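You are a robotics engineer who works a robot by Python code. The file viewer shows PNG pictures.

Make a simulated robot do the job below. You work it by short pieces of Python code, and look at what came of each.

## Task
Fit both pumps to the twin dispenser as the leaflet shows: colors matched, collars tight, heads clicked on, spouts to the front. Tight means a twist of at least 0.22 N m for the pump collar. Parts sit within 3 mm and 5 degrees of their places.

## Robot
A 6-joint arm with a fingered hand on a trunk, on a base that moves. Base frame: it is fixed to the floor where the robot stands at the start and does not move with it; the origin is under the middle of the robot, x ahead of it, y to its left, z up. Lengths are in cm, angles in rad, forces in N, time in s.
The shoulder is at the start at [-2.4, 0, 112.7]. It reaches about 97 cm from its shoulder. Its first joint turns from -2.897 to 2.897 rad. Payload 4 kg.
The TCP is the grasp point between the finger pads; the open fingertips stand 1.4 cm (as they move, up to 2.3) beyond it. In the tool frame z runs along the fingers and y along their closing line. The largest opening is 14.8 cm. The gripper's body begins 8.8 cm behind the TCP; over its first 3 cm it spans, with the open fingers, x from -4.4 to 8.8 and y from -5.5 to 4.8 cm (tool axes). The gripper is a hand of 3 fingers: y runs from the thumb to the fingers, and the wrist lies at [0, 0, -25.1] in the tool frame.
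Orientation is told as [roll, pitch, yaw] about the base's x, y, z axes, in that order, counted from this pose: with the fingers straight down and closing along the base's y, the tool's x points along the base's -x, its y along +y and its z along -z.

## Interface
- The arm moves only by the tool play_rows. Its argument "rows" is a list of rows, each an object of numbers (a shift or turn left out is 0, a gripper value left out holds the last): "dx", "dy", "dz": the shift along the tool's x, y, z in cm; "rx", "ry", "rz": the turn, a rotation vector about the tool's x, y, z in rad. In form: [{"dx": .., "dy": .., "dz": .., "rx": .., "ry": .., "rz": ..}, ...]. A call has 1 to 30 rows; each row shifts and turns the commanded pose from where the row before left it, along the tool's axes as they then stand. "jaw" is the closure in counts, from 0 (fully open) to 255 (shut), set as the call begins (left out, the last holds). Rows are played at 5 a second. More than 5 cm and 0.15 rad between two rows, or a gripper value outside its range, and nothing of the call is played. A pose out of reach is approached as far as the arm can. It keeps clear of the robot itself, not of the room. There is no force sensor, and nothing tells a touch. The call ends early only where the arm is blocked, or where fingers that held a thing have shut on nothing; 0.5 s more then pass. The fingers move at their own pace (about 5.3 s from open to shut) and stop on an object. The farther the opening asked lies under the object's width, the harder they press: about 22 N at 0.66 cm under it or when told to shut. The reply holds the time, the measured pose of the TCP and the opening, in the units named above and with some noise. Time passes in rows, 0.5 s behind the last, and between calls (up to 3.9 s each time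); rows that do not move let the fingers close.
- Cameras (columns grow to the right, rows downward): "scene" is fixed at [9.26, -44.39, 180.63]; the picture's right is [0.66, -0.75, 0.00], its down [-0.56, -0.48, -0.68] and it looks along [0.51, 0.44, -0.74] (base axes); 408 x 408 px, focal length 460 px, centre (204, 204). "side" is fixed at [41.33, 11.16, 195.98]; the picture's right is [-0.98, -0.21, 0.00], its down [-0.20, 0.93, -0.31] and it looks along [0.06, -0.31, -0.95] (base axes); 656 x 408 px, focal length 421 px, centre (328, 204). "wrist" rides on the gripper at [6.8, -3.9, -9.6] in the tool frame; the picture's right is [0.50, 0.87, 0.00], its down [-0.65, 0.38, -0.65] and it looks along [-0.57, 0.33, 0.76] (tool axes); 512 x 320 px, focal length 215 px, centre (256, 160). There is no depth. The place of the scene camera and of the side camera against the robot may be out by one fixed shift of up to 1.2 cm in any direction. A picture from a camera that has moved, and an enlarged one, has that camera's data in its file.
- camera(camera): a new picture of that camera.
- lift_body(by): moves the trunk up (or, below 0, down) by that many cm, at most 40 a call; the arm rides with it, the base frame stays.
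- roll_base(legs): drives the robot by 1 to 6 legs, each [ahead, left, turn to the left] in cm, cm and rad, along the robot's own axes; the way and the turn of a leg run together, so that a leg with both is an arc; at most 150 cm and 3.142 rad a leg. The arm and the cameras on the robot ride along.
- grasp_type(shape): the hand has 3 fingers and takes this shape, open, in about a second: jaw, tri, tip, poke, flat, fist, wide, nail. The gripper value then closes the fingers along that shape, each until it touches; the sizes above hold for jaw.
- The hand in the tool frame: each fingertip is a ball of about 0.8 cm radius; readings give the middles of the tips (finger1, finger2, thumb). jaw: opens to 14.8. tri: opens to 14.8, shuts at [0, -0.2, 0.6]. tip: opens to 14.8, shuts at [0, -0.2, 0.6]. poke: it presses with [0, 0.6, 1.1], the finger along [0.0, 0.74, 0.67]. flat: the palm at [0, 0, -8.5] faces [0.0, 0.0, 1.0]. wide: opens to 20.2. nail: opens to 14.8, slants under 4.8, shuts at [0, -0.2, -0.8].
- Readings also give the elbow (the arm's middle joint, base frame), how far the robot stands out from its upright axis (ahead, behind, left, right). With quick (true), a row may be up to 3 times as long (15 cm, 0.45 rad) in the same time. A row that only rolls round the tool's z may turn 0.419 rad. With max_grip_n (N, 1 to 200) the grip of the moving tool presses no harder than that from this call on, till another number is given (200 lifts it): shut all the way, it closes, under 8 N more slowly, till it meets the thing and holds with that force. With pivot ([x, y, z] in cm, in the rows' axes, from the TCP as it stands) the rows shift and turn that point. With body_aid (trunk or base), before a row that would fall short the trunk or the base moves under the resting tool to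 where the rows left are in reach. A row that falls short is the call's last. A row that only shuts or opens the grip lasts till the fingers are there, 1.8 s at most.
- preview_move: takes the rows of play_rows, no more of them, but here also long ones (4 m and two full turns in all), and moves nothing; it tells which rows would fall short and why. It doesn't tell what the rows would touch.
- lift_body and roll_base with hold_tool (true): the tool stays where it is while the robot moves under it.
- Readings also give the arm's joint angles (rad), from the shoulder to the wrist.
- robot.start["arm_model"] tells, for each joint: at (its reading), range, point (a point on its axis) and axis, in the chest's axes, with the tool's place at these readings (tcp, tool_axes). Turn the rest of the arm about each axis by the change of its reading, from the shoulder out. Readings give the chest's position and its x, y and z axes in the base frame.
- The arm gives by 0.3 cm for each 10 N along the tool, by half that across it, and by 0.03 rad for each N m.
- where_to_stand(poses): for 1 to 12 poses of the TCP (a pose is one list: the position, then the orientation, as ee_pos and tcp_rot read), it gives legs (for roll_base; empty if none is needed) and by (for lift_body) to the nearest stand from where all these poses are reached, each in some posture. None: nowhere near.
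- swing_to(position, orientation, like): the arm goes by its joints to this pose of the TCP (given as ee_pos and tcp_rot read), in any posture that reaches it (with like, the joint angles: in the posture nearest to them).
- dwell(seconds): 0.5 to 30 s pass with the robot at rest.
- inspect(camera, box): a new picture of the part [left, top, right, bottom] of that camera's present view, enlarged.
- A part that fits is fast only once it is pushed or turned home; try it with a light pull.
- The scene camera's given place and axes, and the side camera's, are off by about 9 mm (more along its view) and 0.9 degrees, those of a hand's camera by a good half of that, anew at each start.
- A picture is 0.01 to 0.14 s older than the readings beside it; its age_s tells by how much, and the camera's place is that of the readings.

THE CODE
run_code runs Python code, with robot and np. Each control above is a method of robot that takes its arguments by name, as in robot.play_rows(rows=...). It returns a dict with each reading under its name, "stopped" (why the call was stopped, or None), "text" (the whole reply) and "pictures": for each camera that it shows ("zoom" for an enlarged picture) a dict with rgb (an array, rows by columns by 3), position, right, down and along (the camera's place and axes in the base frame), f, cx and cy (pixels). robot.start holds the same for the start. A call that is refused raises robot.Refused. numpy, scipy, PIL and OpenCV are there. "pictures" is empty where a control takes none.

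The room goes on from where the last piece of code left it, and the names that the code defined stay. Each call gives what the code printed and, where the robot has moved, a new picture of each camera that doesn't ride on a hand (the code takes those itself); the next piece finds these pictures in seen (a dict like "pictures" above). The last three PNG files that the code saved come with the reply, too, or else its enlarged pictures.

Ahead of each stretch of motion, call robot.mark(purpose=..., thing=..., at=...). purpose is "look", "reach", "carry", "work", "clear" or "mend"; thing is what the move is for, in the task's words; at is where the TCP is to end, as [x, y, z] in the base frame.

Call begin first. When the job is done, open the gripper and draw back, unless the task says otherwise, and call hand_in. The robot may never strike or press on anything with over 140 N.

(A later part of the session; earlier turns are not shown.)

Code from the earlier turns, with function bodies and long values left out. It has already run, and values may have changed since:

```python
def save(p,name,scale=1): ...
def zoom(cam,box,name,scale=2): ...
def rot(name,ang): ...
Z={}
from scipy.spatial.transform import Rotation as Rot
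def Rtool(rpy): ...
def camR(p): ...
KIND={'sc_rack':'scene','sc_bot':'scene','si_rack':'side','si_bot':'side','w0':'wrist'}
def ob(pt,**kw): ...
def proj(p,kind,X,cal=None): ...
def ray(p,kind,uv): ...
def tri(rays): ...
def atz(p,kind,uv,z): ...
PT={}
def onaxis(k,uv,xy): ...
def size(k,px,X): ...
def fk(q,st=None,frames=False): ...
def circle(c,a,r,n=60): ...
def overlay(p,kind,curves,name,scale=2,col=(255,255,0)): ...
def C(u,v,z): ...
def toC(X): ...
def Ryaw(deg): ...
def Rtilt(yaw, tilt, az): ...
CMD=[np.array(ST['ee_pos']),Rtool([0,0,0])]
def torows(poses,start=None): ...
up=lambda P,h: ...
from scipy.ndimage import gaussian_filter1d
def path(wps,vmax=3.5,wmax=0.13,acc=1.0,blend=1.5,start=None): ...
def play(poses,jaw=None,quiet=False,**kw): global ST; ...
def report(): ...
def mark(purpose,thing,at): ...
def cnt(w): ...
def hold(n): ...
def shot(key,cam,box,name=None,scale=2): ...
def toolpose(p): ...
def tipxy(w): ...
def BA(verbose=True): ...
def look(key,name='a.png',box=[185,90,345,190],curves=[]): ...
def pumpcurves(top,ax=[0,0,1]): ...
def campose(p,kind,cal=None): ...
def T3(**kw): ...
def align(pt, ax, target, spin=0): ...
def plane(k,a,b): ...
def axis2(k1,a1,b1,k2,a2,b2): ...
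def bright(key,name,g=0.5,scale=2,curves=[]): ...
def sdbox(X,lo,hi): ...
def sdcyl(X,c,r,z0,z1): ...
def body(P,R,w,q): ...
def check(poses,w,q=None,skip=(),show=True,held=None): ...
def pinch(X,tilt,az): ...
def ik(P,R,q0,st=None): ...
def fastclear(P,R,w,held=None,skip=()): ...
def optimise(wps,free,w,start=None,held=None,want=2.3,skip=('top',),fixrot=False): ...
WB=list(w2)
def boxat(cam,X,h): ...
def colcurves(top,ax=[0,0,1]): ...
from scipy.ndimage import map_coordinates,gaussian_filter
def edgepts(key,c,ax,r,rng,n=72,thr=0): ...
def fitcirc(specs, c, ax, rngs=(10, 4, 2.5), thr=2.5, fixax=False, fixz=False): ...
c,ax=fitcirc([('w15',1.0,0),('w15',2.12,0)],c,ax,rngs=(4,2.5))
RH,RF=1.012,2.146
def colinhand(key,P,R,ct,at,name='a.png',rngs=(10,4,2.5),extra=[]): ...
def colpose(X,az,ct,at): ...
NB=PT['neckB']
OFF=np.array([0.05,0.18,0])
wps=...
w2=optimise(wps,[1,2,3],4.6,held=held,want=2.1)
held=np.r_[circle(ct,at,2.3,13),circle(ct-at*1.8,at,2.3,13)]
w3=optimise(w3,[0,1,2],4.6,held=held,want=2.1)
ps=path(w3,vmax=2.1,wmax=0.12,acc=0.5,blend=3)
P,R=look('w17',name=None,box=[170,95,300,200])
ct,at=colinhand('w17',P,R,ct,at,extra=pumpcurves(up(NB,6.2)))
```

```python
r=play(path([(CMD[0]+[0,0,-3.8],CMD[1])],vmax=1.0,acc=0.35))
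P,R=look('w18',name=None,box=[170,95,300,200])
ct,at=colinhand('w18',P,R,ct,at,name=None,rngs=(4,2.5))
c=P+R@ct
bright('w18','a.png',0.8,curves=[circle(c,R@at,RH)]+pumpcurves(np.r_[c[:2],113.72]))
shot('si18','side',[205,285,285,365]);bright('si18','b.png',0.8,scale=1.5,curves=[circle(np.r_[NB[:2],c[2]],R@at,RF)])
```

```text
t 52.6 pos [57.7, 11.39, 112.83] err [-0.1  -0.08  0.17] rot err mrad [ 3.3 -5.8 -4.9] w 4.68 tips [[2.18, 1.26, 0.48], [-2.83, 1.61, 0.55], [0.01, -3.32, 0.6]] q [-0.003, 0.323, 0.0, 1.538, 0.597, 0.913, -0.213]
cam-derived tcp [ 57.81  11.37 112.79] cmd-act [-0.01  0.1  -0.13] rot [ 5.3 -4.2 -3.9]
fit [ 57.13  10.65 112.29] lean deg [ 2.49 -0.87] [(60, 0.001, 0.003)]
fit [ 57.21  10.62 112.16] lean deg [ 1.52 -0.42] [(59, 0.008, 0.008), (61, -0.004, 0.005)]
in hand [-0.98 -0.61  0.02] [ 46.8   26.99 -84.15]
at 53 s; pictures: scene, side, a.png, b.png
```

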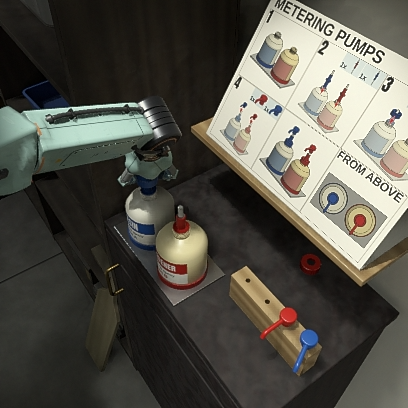

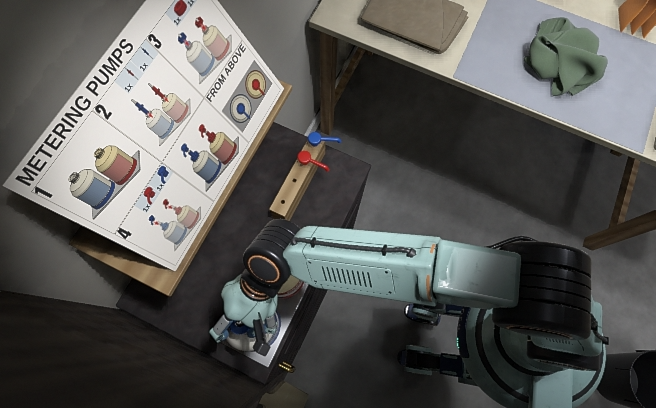

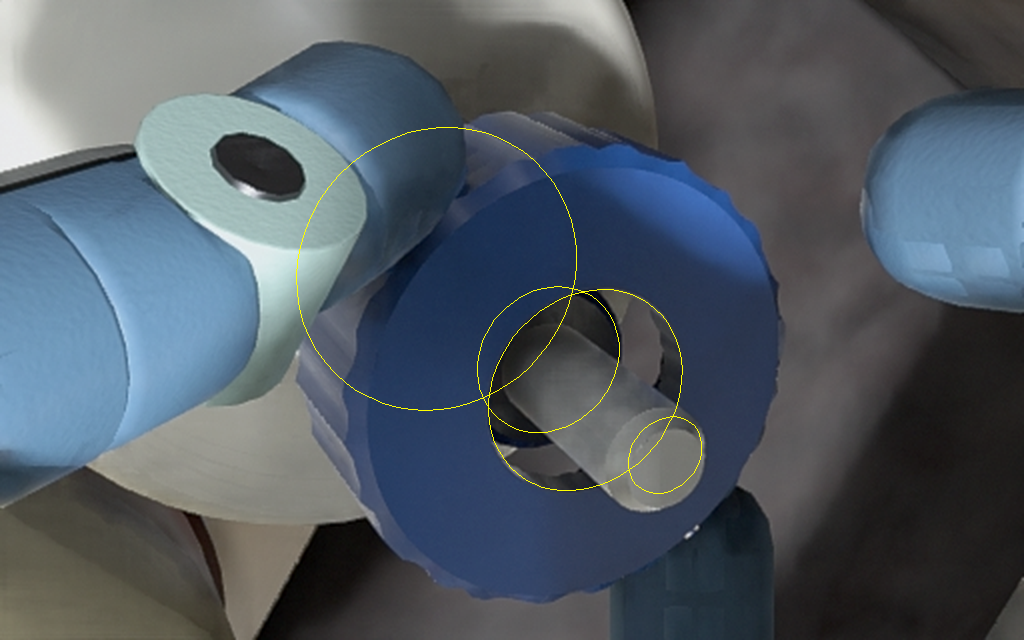

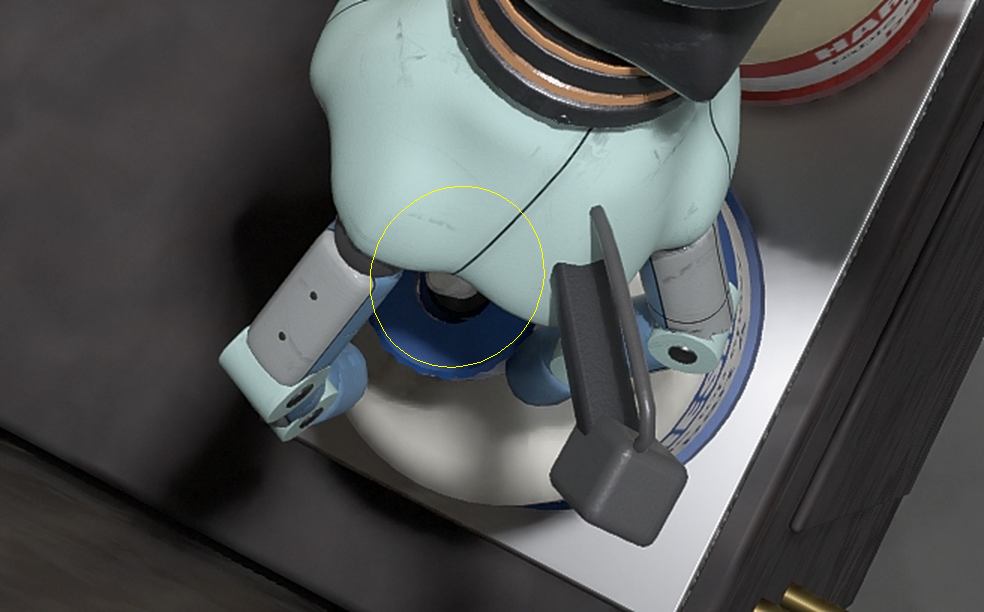

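```python
Pn,Rn=align(c,R@at,np.r_[c[:2]+[0.01,-0.02],109.15])
r=play(path([(Pn,Rn)],vmax=0.6,acc=0.2))
P,R=look('w19',name=None,box=[170,95,310,215])
ct,at=colinhand('w19',P,R,ct,at,name='a.png',rngs=(4,2.5))
c=P+R@ct
shot('sc19','scene',[110,150,190,230]);bright('sc19','b.png',0.8)
```

```text
t 54.7 pos [57.8, 11.27, 109.64] err [ 0.01 -0.19 -0.02] rot err mrad [-1.6 -0.3 -2.1] w 4.71 tips [[1.91, 1.14, 0.4], [-2.68, 1.56, 0.55], [0.01, -3.32, 0.6]] q [-0.007, 0.34, 0.0, 1.606, 0.634, 0.82, -0.286]
cam-derived tcp [ 57.78  11.2  109.7 ] cmd-act [ 0.01  0.25 -0.04] rot [-0.6 -0.6 -3.3]
fit [ 57.16  10.44 109.1 ] lean deg [-0.43 -0.76] [(48, -0.001, 0.004)]
fit [ 57.18  10.42 109.09] lean deg [-0.64  0.1 ] [(51, 0.006, 0.007), (51, -0.003, 0.008)]
in hand [-0.98 -0.62 -0.01] [ 46.4   25.65 -84.79]
at 55 s; pictures: scene, side, a.png, b.png
```

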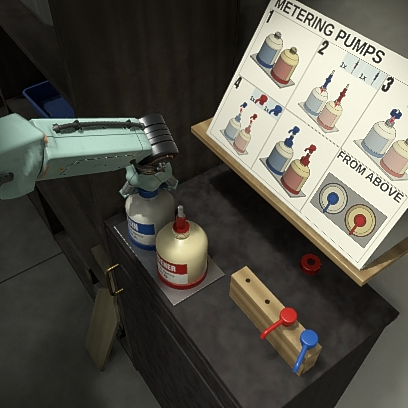

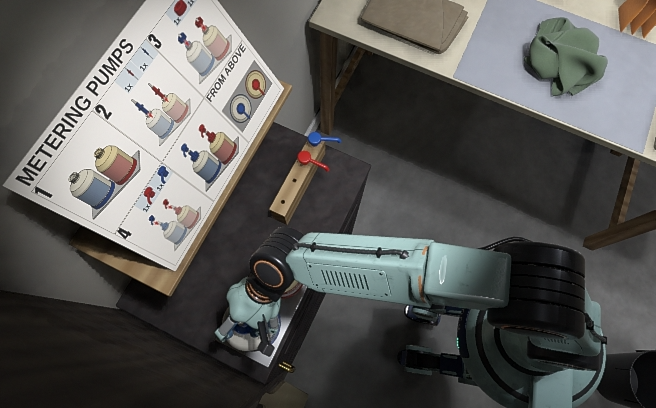

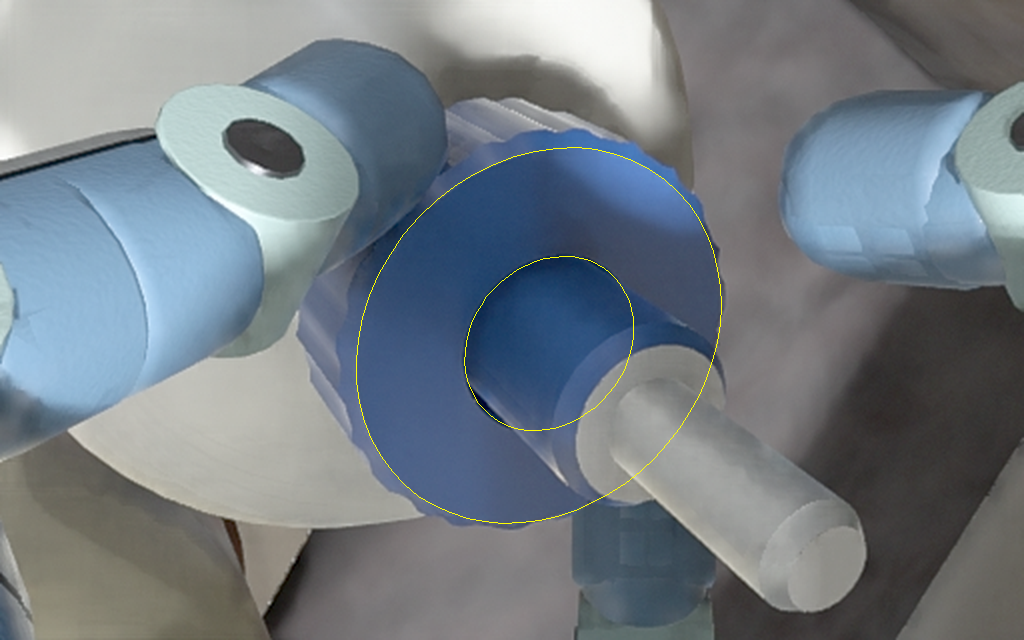

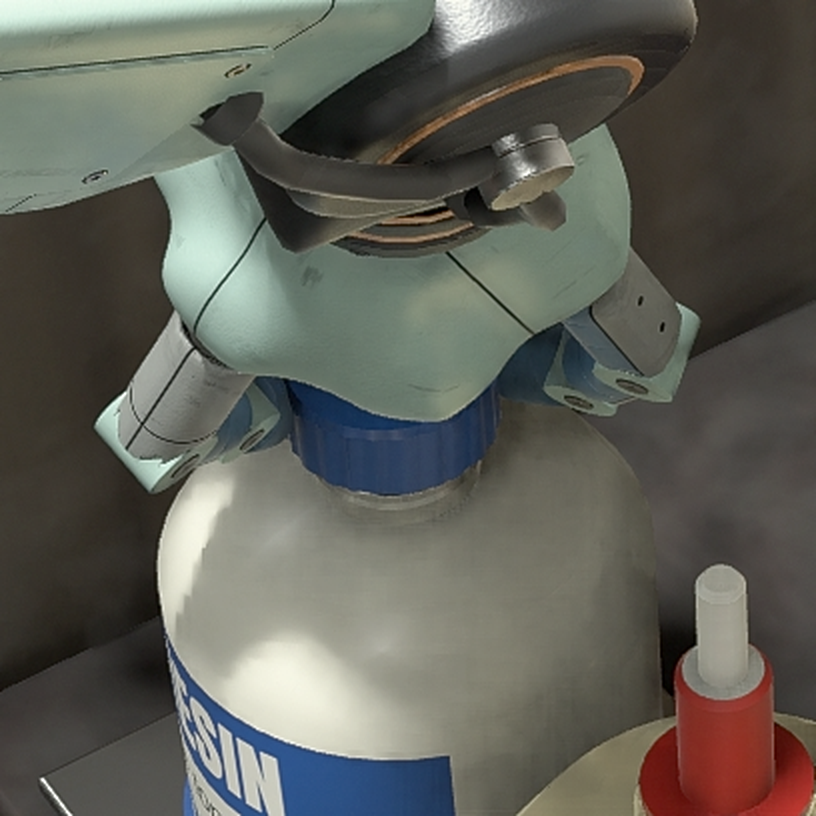

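```python
r=play(path([(CMD[0]+[0,0.06,-0.45],CMD[1])],vmax=0.3,acc=0.3))
P,R=look('w20',name=None,box=[170,95,310,215])
ct,at=colinhand('w20',P,R,ct,at,name='a.png',rngs=(4,2.5))
c=P+R@ct
```

```text
t 55.8 pos [57.72, 11.17, 109.53] err [-0.07 -0.35  0.32] rot err mrad [-3.7 -2.  -6. ] w 4.77 tips [[1.91, 1.14, 0.4], [-2.61, 1.72, 0.43], [-0.03, -3.21, 0.46]] q [-0.009, 0.34, 0.0, 1.609, 0.634, 0.813, -0.286]
cam-derived tcp [ 57.75  11.17 109.53] cmd-act [ 0.04  0.35 -0.32] rot [-2.3 -1.3 -4.2]
fit [ 57.15  10.43 109.04] lean deg [ 3.09 -3.19] [(54, 0.0, 0.006)]
fit [ 57.18  10.41 109.05] lean deg [ 0.29 -1.77] [(49, 0.001, 0.005), (41, -0.001, 0.008)]
in hand [-0.9  -0.56 -0.1 ] [ 43.37  27.78 -85.72]
at 56 s; pictures: scene, side, a.png
```

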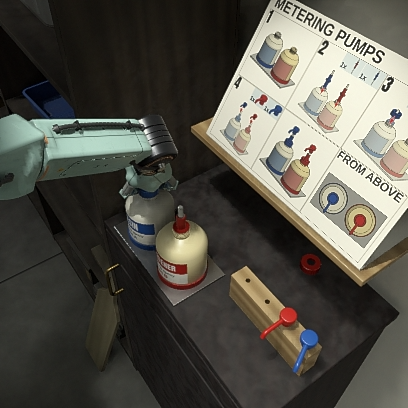

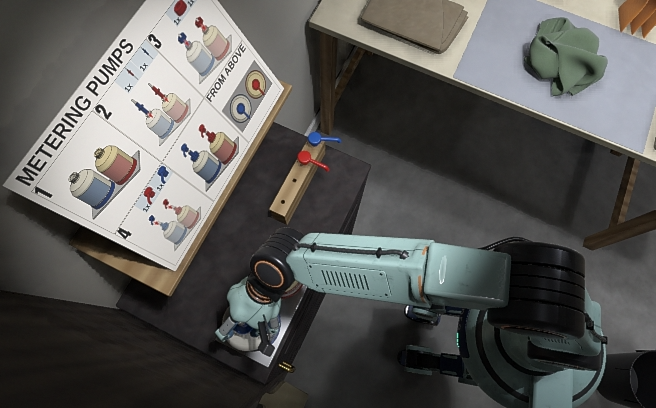

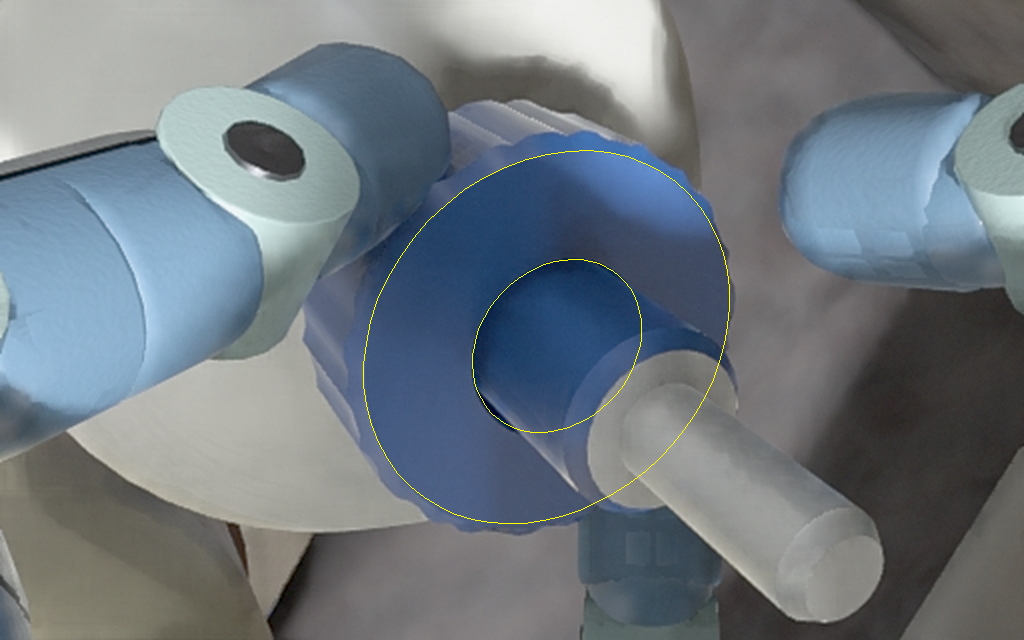

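```python
AXB=np.array([57.17,10.57]);OFF=np.array([0.07,0.2,0.0])
Gz=108.8;G=np.r_[AXB,Gz]+OFF
wps=[(G+[0.25,0.3,0.8],Rtilt(-80,16,55)),(up(G,0.3),Ryaw(-50))]
ps=path(wps,vmax=2,wmax=0.145,acc=1.0,blend=1)
def rolls(P0,P1,a0,a1,wmax=0.36,acc=0.12):
    T=abs(np.radians(a1-a0));n=1
    while True:
        v=np.array([min(wmax,acc*(i+1),acc*(n-i)) for i in range(n)])
        if v.sum()>=T: break
        n+=1
    return [(P0+(P1-P0)*s,Ryaw(a0+(a1-a0)*s)) for s in np.cumsum(v)/v.sum()]
ps=path([(G+[0.25,0.3,0.6],Rtilt(-80,16,55)),(G,Ryaw(-50))],vmax=2,wmax=0.145,acc=1.5,blend=1)+rolls(G,G,-50,85,acc=0.15)
check(ps,7.2)
for P_,R_ in ps[:9]:
    T_=P_-OFF+tipxy(7.2)@R_.T;print(np.linalg.norm(T_[:,:2]-AXB,axis=1)-3.1,T_[:,2])
```

```text
17 {'leaflet': (3.34, 'finger2', 15), 'cab': (3.13, 'finger1', 13), 'bottleB': (1.05, 'tip2', 1), 'pumpB': (2.05, 'tip2', 1)} 
  q [-0.19  0.55  0.    1.16 -0.03  1.3  -2.86] min [-0.19  0.36  0.    1.16 -0.03  0.85 -2.86] max [-0.03  0.55  0.    1.56  0.55  1.3  -0.18] step [0.03 0.03 0.   0.08 0.15 0.08 0.31]
[1.86 0.89 0.7 ] [110.87 107.72 107.58]
[1.8  1.06 0.7 ] [110.5  108.08 107.72]
[1.71 1.19 0.79] [110.09 108.42 107.9 ]
[1.62 1.26 0.88] [109.67 108.5  107.97]
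[1.54 1.3  0.99] [109.24 108.45 108.  ]
[1.45 1.32 1.11] [108.82 108.38 108.06]
[1.35 1.31 1.23] [108.41 108.27 108.14]
[1.3 1.3 1.3] [108.2 108.2 108.2]
[1.3 1.3 1.3] [108.2 108.2 108.2]
at 56 s; pictures: none, as the robot has not moved
```

```python
mark('reach','blue collar',G)
r=play([(CMD[0]+[0,0,.3],CMD[1])],jaw=cnt(6.8),quiet=True)
assert r['gripper_width']>6.3
ps=path([(G+[0.25,0.3,0.7],Rtilt(-80,16,55)),(G,Ryaw(-50))],vmax=2,wmax=0.145,acc=1.5,blend=1)+rolls(G,G,-50,80,acc=0.15)
r=play(ps)
P,R=look('w21',name=None,box=[170,85,360,215])
ct,at=colinhand('w21',P,R,R.T@(np.r_[AXB,109.05]-P),R.T@[0,0,1.],name='a.png',rngs=(8,4,2.5))
shot('sc21','scene',[110,150,190,230]);bright('sc21','b.png',0.8,curves=colcurves(np.r_[AXB,109.05]))
```

```text
Traceback (most recent call last):
  File "code43", line 4, in <module>
    assert r['gripper_width']>6.3
           ^^^^^^^^^^^^^^^^^^^^^^
AssertionError
at 57 s; pictures: scene, side
```

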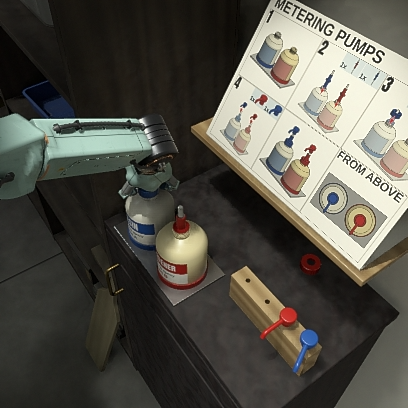

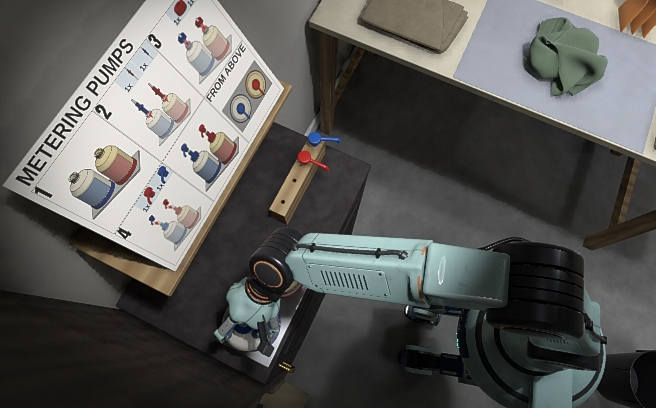

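```python
report()
P,R=look('w21',box=[150,80,340,215])
```

```text
t 56.5 pos [57.69, 11.32, 109.6] err [-0.1  -0.2   0.09] rot err mrad [-3.6 -0.2 -5.1] w 5.55 tips [[2.33, 1.25, 0.39], [-3.04, 1.97, 0.53], [0.06, -3.7, 0.64]] q [-0.009, 0.34, 0.0, 1.606, 0.632, 0.817, -0.284]
cam-derived tcp [ 57.8   11.27 109.43] cmd-act [-0.    0.24  0.09] rot [-2.2  0.7 -2.4]
at 57 s; pictures: a.png
```

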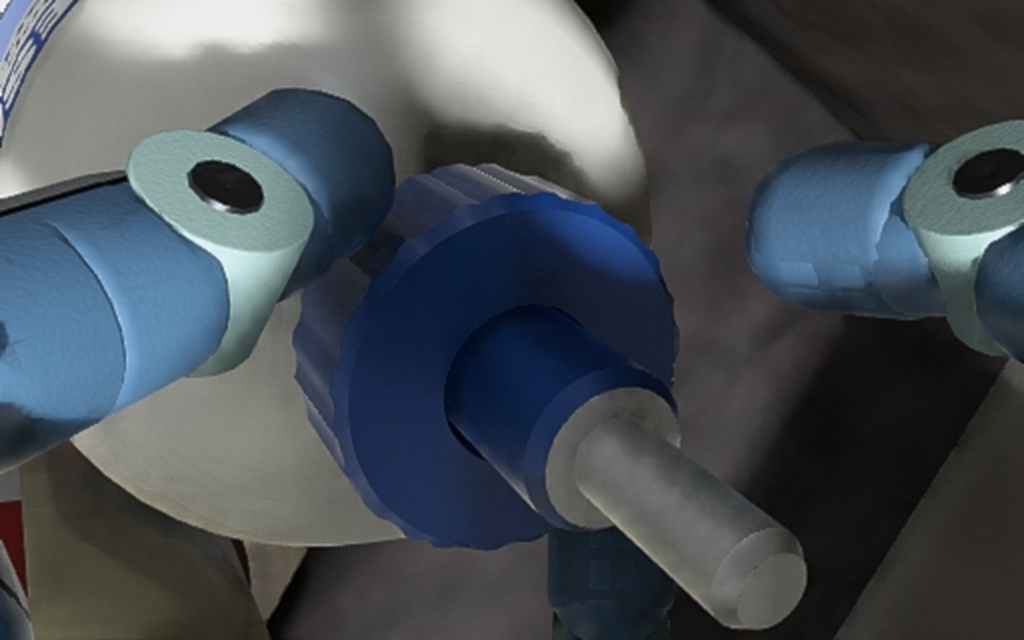

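```python
ps=path([(G+[0.25,0.3,0.7],Rtilt(-80,16,55)),(G,Ryaw(-50))],vmax=2,wmax=0.145,acc=1.2,blend=1)+rolls(G,G,-50,80,acc=0.15)
r=play(ps)
P,R=look('w21',name=None,box=[170,85,360,215])
ct,at=colinhand('w21',P,R,R.T@(np.r_[AXB,109.05]-P),R.T@[0,0,1.],name='a.png',rngs=(8,4,2.5))
shot('sc21','scene',[110,150,190,230]);bright('sc21','b.png',0.8,curves=colcurves(np.r_[AXB,109.05]))
```

```text
t 60.2 pos [57.13, 10.61, 108.87] err [-0.11 -0.16  0.07] rot err mrad [-1.8  1.3  4.7] w 6.85 tips [[3.65, 2.09, 0.44], [-3.56, 2.1, 0.57], [0.0, -4.18, 0.58]] q [-0.187, 0.541, 0.0, 1.175, -0.024, 1.295, -2.78]
cam-derived tcp [ 57.23  10.58 108.72] cmd-act [0.01 0.19 0.08] rot [-2.  -1.4  5.3]
fit [ 57.12  10.66 108.81] lean deg [16.58  0.21] [(44, -0.002, 0.012)]
fit [ 57.14  10.62 108.87] lean deg [16.61 -0.39] [(48, -0.006, 0.012), (13, 0.008, 0.016)]
in hand [-0.03  0.09 -0.15] [ -4.06 -28.84 -95.67]
at 60 s; pictures: scene, side, a.png, b.png
```

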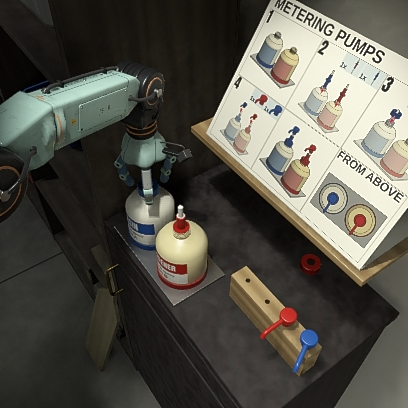

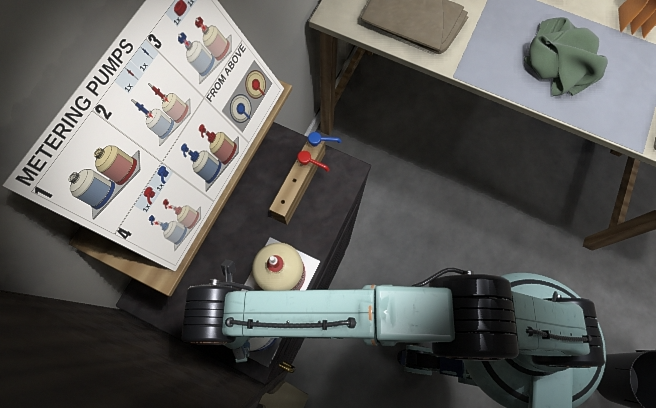

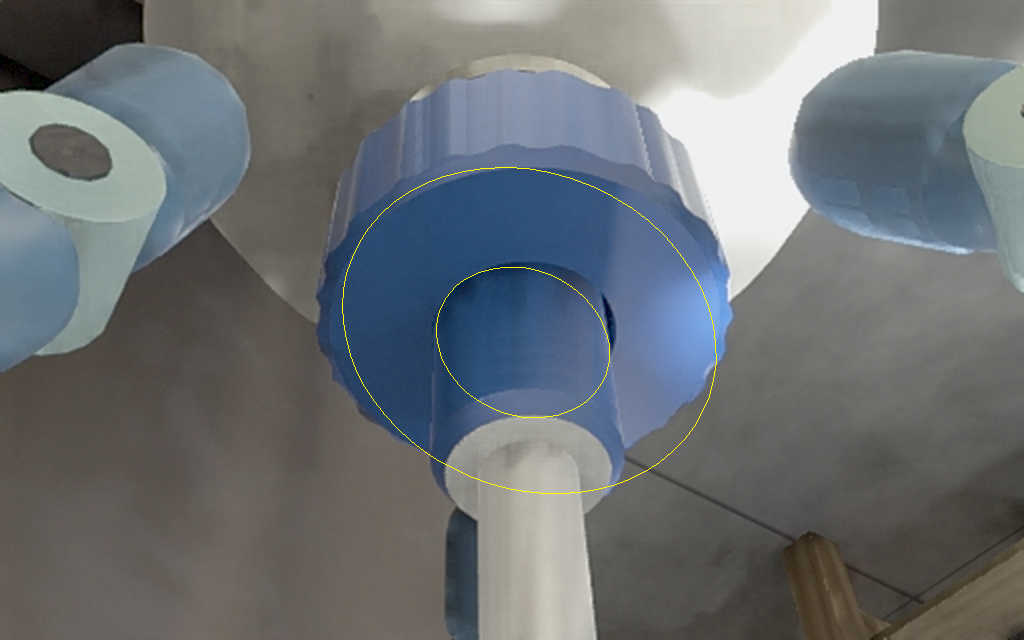

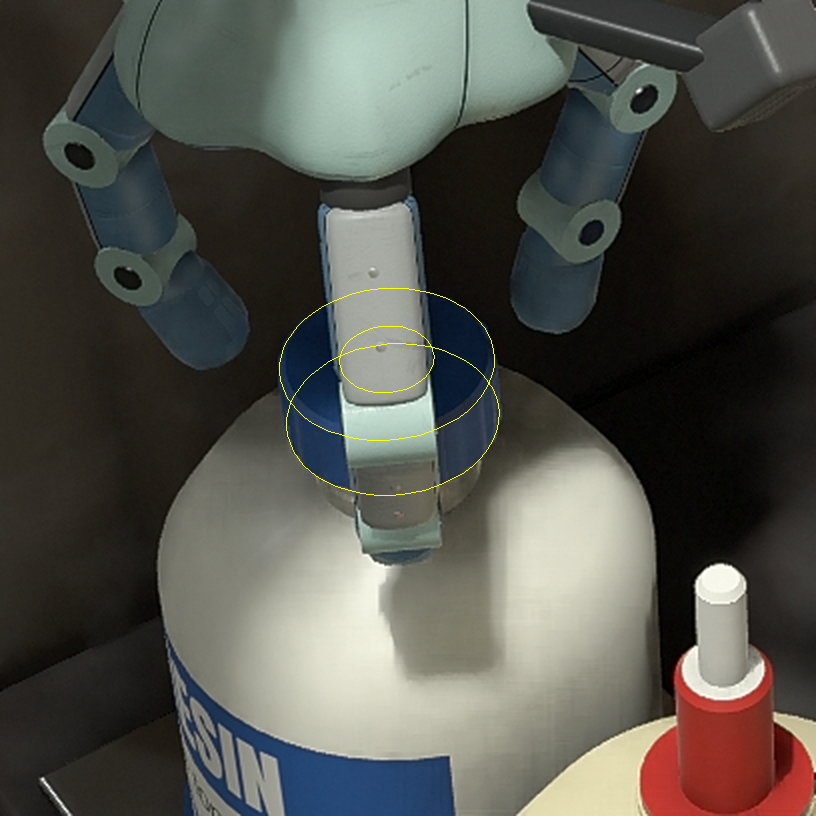

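```python
mark('work','blue collar',G)
r=play(hold(1),jaw=255,max_grip_n=12)
P,R=look('w22',name='a.png',box=[170,85,360,215])
G1=up(G,-0.3)
ps=rolls(up(G,-0.1),G1,80,-100,wmax=0.3,acc=0.08)
ps[0]=(up(G,-0.1),ps[0][1])
try: r=play(ps)
except robot.Refused as e: print(e)
P,R=look('w23',name='b.png',box=[170,85,360,215])
shot('sc23','scene',[110,150,190,230]);bright('sc23','c.png',0.8,curves=colcurves(np.r_[AXB,109.05]))
```

```text
t 62.1 pos [57.17, 10.6, 108.82] err [-0.07 -0.17  0.02] rot err mrad [-1.3 -1.8  0.7] w 4.12 tips [[2.55, 1.51, 0.46], [-2.28, 1.38, 0.45], [0.03, -2.65, 0.57]] q [-0.187, 0.541, 0.0, 1.176, -0.026, 1.293, -2.775]
cam-derived tcp [ 57.26  10.65 108.68] cmd-act [-0.02  0.12  0.12] rot [-1.4 -1.   0.4]
t 65.3 pos [57.09, 10.53, 108.59] err [-0.15 -0.24  0.09] rot err mrad [-3.9  0.7 -8.7] w 4.19 tips [[2.38, 1.51, 0.55], [-2.32, 1.29, 0.52], [0.03, -2.65, 0.57]] q [-0.187, 0.543, 0.0, 1.18, -0.03, 1.292, 0.375]
cam-derived tcp [ 57.1   10.44 108.55] cmd-act [ 0.14  0.33 -0.05] rot [-2.4  3.5 -7.3]
at 65 s; pictures: scene, side, a.png, b.png, c.png
```

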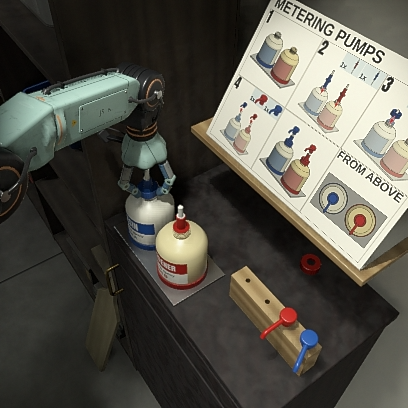

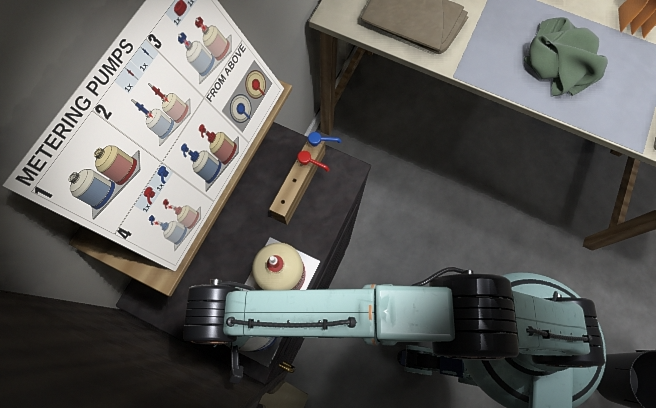

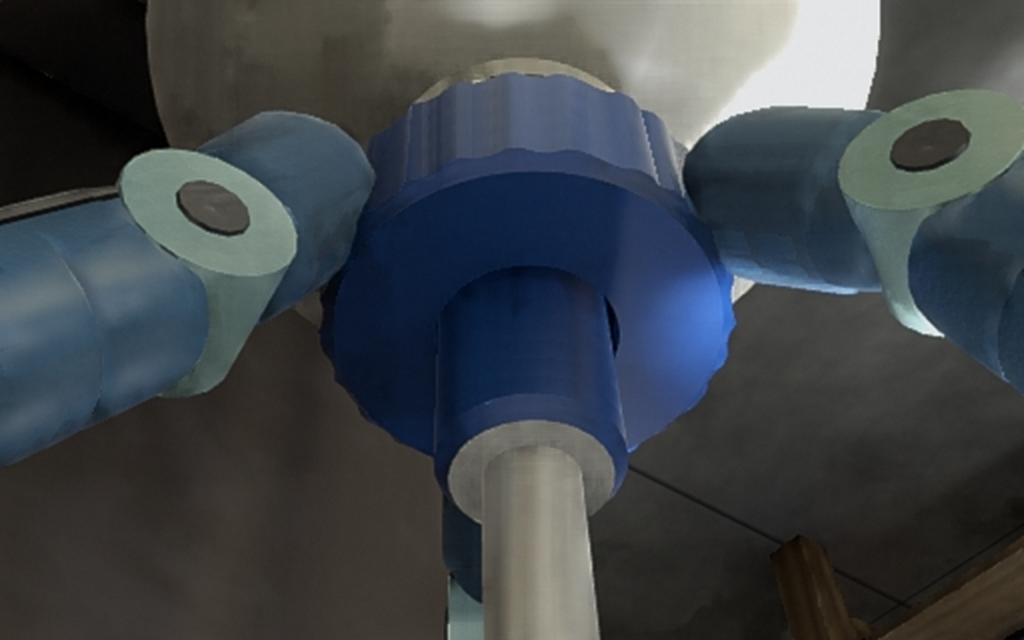

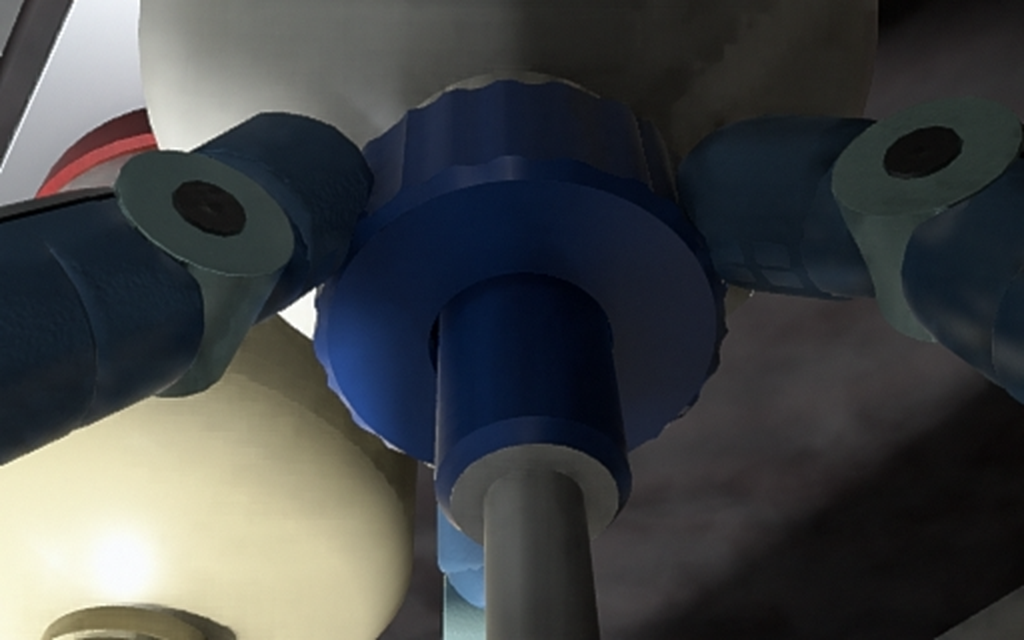

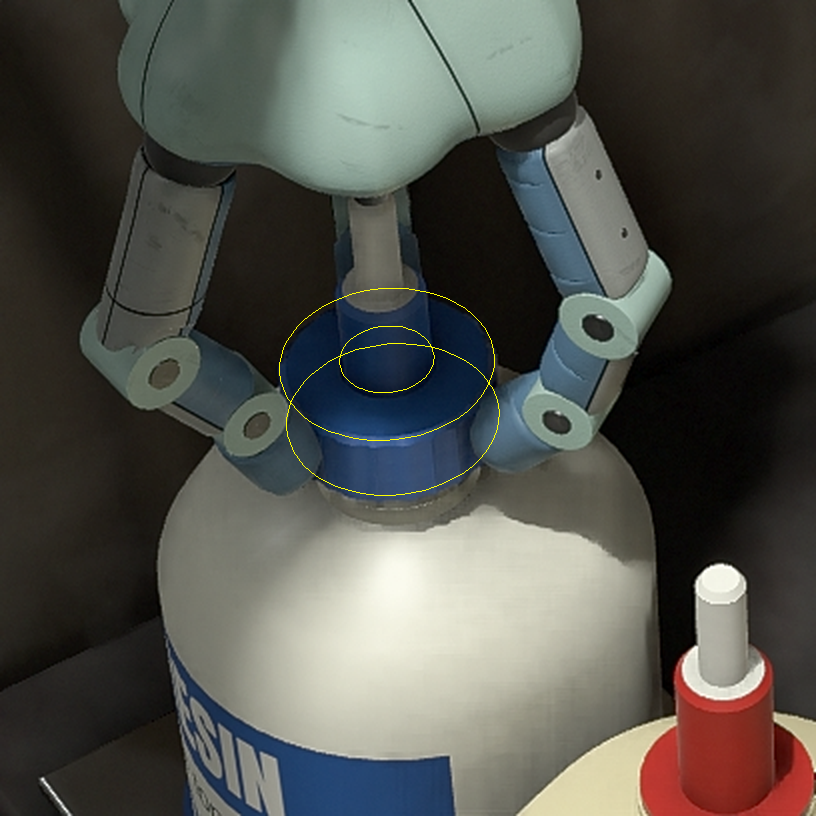

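```python
def colz(key,xy,zs=np.arange(107.9,109.5,0.01),half=25):
    p=Z[key];im=gaussian_filter(255*(np.asarray(p['rgb'],float)/255)**.55,(.7,.7,0));o,_=campose(p,KIND[key]);a0=np.arctan2(o[1]-xy[1],o[0]-xy[0]);t=a0+np.radians(np.linspace(-half,half,41));out=[]
    for r_,h in [(RF,0),(2.27,1.82)]:
        V=[]
        for z in zs:
            q=proj(p,KIND[key],np.c_[xy[0]+r_*np.cos(t),xy[1]+r_*np.sin(t),np.full(len(t),z-h)])-.5
            V.append([map_coordinates(im[...,k],[q[:,1],q[:,0]],order=1).mean() for k in range(3)])
        V=np.array(V)
        if h: V=V/V.sum(1)[:,None]
        g=gaussian_filter1d(np.linalg.norm(np.gradient(V,axis=0),axis=1),3);out.append(round(float(zs[g.argmax()]),2))
    return out
print(colz('sc19',AXB),colz('sc23',AXB))
def rewind(P_,a0,a1,w=6.2):
    r=play(hold(1),jaw=cnt(w),quiet=True);assert r['gripper_width']>5.5,r['gripper_width']
    return play(rolls(CMD[0].copy(),P_,a0,a1,wmax=0.4,acc=0.16))
SB=[110,150,190,230];WBX=[170,85,360,215]
def stroke(n,a0,a1,dz,xy,sb,wmax=0.3,close=True,F=12):
    if close: play(hold(1),jaw=255,max_grip_n=F);look('ws%da'%n,name='a.png',box=WBX)
    P_=CMD[0].copy();play(rolls(P_,up(P_,dz),a0,a1,wmax=wmax,acc=0.08))
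    look('ws%db'%n,name='b.png',box=WBX);shot('scs%d'%n,'scene',sb);print('collar top',colz('scs%d'%n,xy))
```

```text
[109.44, 109.1] [108.9, 108.88]
at 65 s; pictures: none, as the robot has not moved
```

```python
OFF=np.array([0.06,0.18,0.0])
G=np.r_[AXB,108.6]+OFF
mark('work','blue collar',up(G,-.22))
rewind(G,-100,80)
stroke(2,80,-100,-0.22,AXB,SB)
```

```text
t 68.9 pos [57.15, 10.66, 108.78] err [-0.08 -0.09  0.18] rot err mrad [1.3 1.8 2.7] w 6.33 tips [[3.41, 1.88, 0.5], [-3.41, 1.97, 0.71], [0.02, -3.95, 0.61]] q [-0.185, 0.545, 0.0, 1.176, -0.023, 1.295, -2.782]
t 70.4 pos [57.15, 10.66, 108.73] err [-0.08 -0.09  0.13] rot err mrad [2.3 1.6 0.7] w 4.27 tips [[2.48, 1.4, 0.46], [-2.29, 1.38, 0.55], [0.0, -2.61, 0.48]] q [-0.185, 0.543, 0.0, 1.178, -0.023, 1.293, -2.777]
cam-derived tcp [ 57.04  10.53 108.65] cmd-act [ 0.19  0.22 -0.05] rot [ 1.2  1.4 -0.3]
t 73.8 pos [57.22, 10.45, 108.45] err [-0.01 -0.3   0.07] rot err mrad [-3.1 -0.5 -7.7] w 4.24 tips [[2.45, 1.39, 0.5], [-2.35, 1.24, 0.45], [0.04, -2.78, 0.53]] q [-0.185, 0.543, 0.0, 1.185, -0.026, 1.286, 0.372]
cam-derived tcp [ 57.12  10.42 108.4 ] cmd-act [ 0.11  0.33 -0.02] rot [ 1.   0.9 -7. ]
collar top [108.69, 108.69]
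at 74 s; pictures: scene, side, a.png, b.png
```

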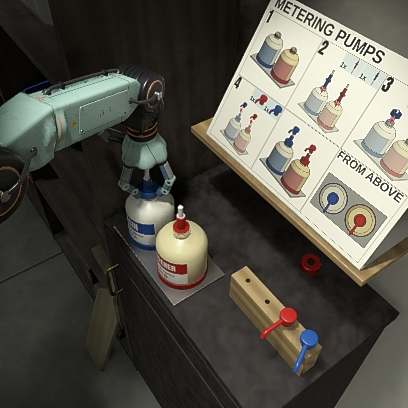

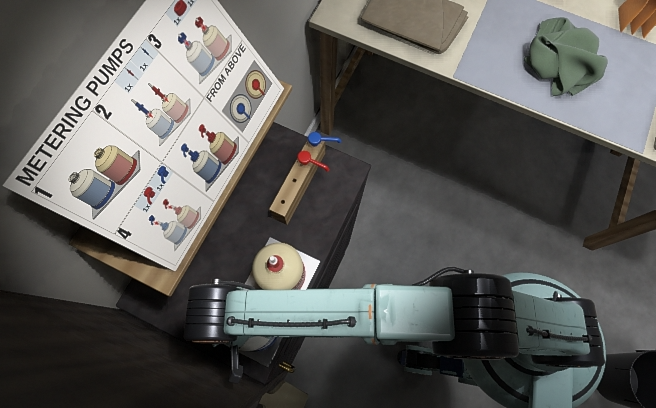

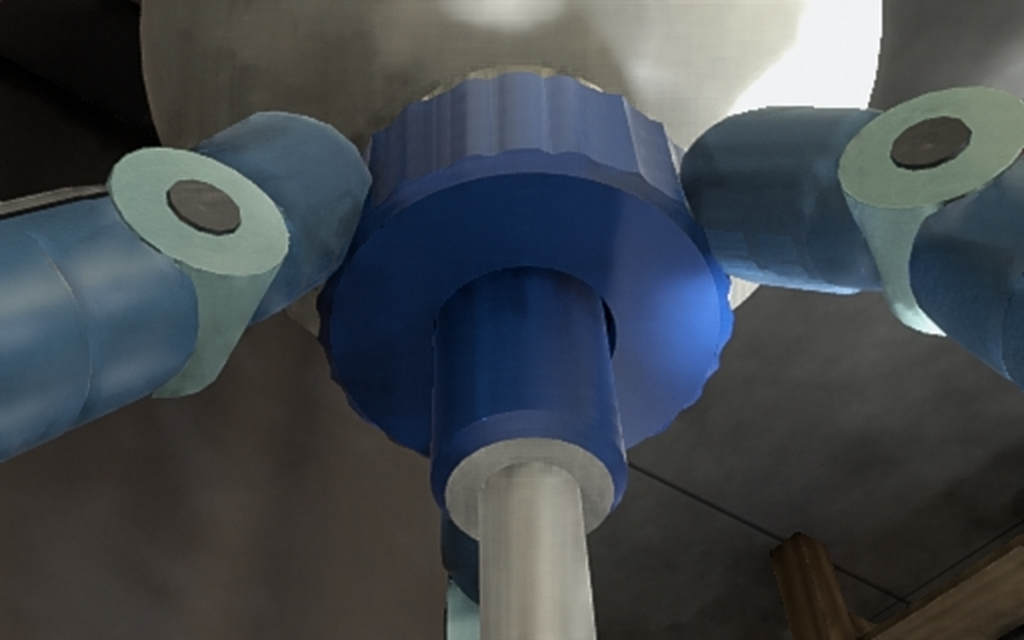

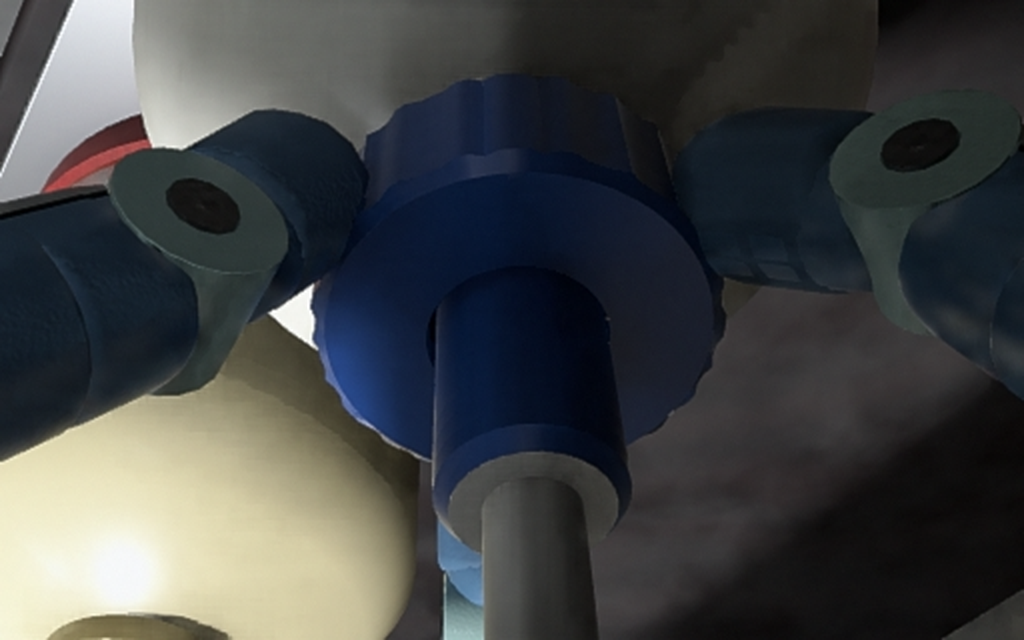

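```python
G=np.r_[AXB,108.35]+OFF
mark('work','blue collar',up(G,-.2))
rewind(G,-100,80)
stroke(3,80,-100,-0.2,AXB,SB,wmax=0.25,F=8)
```

```text
t 77.3 pos [57.17, 10.56, 108.35] err [-0.06 -0.19  0.  ] rot err mrad [-0.3 -2.   4.7] w 6.32 tips [[3.28, 1.89, 0.52], [-3.36, 2.0, 0.5], [-0.02, -3.88, 0.61]] q [-0.187, 0.543, 0.0, 1.185, -0.026, 1.283, -2.779]
t 78.9 pos [57.2, 10.52, 108.3] err [-0.03 -0.23 -0.05] rot err mrad [-0.3 -2.  -0.3] w 3.93 tips [[2.39, 1.53, 0.58], [-2.35, 1.42, 0.6], [0.04, -2.62, 0.58]] q [-0.187, 0.543, 0.0, 1.187, -0.026, 1.281, -2.773]
cam-derived tcp [ 57.14  10.54 108.36] cmd-act [ 0.09  0.21 -0.01] rot [-2.9 -3.5 -1.2]
t 82.3 pos [57.18, 10.53, 108.23] err [-0.05 -0.22  0.08] rot err mrad [ 0.4  2.  -6.7] w 3.96 tips [[2.43, 1.49, 0.65], [-2.44, 1.3, 0.58], [0.04, -2.62, 0.58]] q [-0.185, 0.545, 0.0, 1.189, -0.024, 1.281, 0.372]
cam-derived tcp [ 57.27  10.45 108.17] cmd-act [-0.04  0.3  -0.02] rot [ 2.   4.  -7.8]
collar top [108.49, 108.49]
at 82 s; pictures: scene, side, a.png, b.png
```

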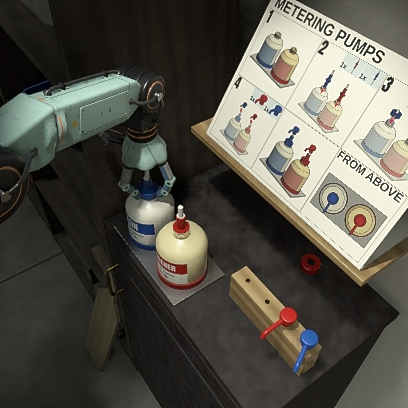

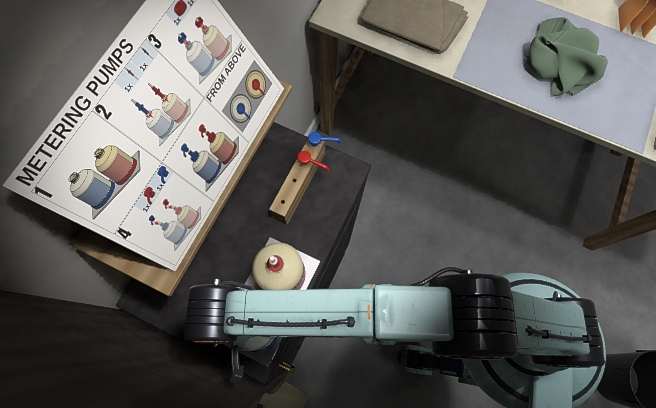

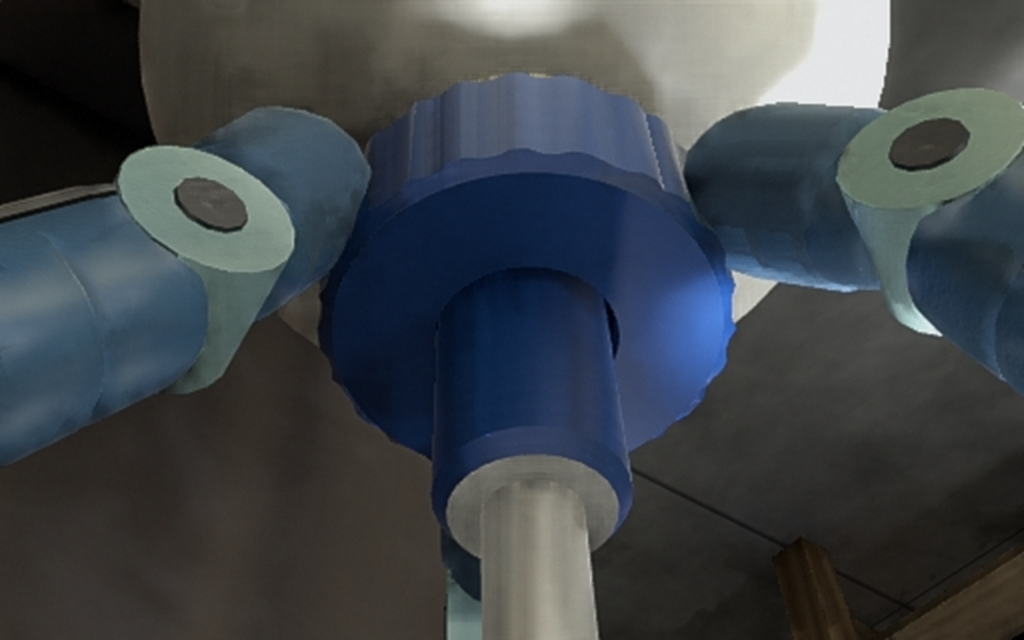

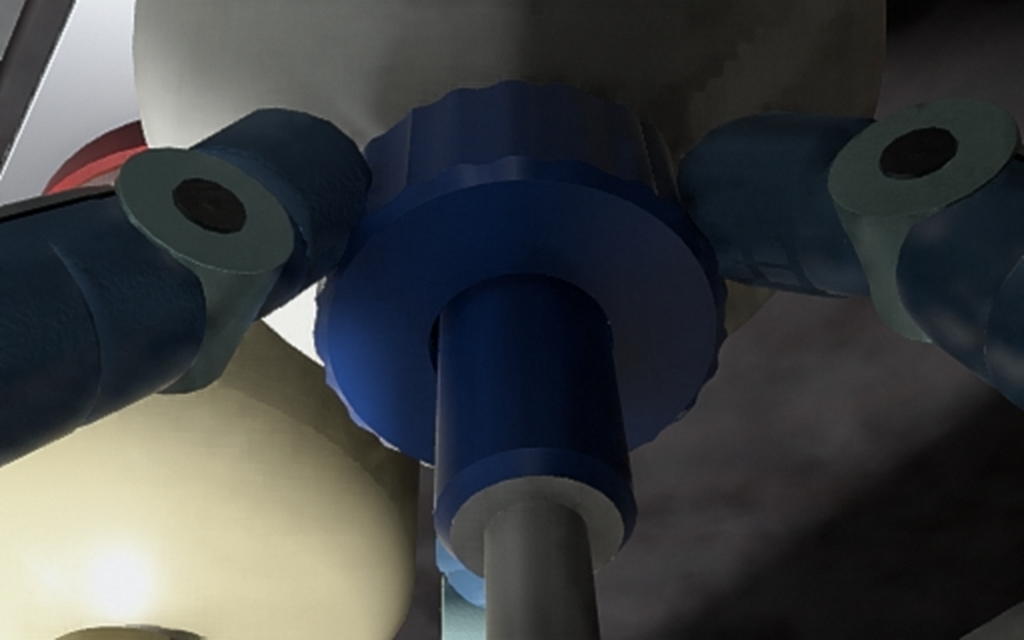

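```python
shot('sc24','scene',[150,190,218,258]);NR=PT['neckR']
bright('sc24','a.png',0.8,curves=[circle(np.r_[NR[:2],z],[0,0,1],1.76)[::1] for z in (107.95,)])
cr,ar=fitcirc([('w12r',RH,0),('w12r',RF,0)],PT['colR'],[0,0,1.],rngs=(4,2.5))
bright('w12r','b.png',0.5,curves=[circle(up(cr,-h),ar,RH) for h in (0.3,0.5)])
```

```text
fit [ 74.04 -23.42  94.34] lean deg [ 0.13 -0.01] [(72, -0.0, 0.002), (70, 0.0, 0.001)]
at 82 s; pictures: a.png, b.png
```

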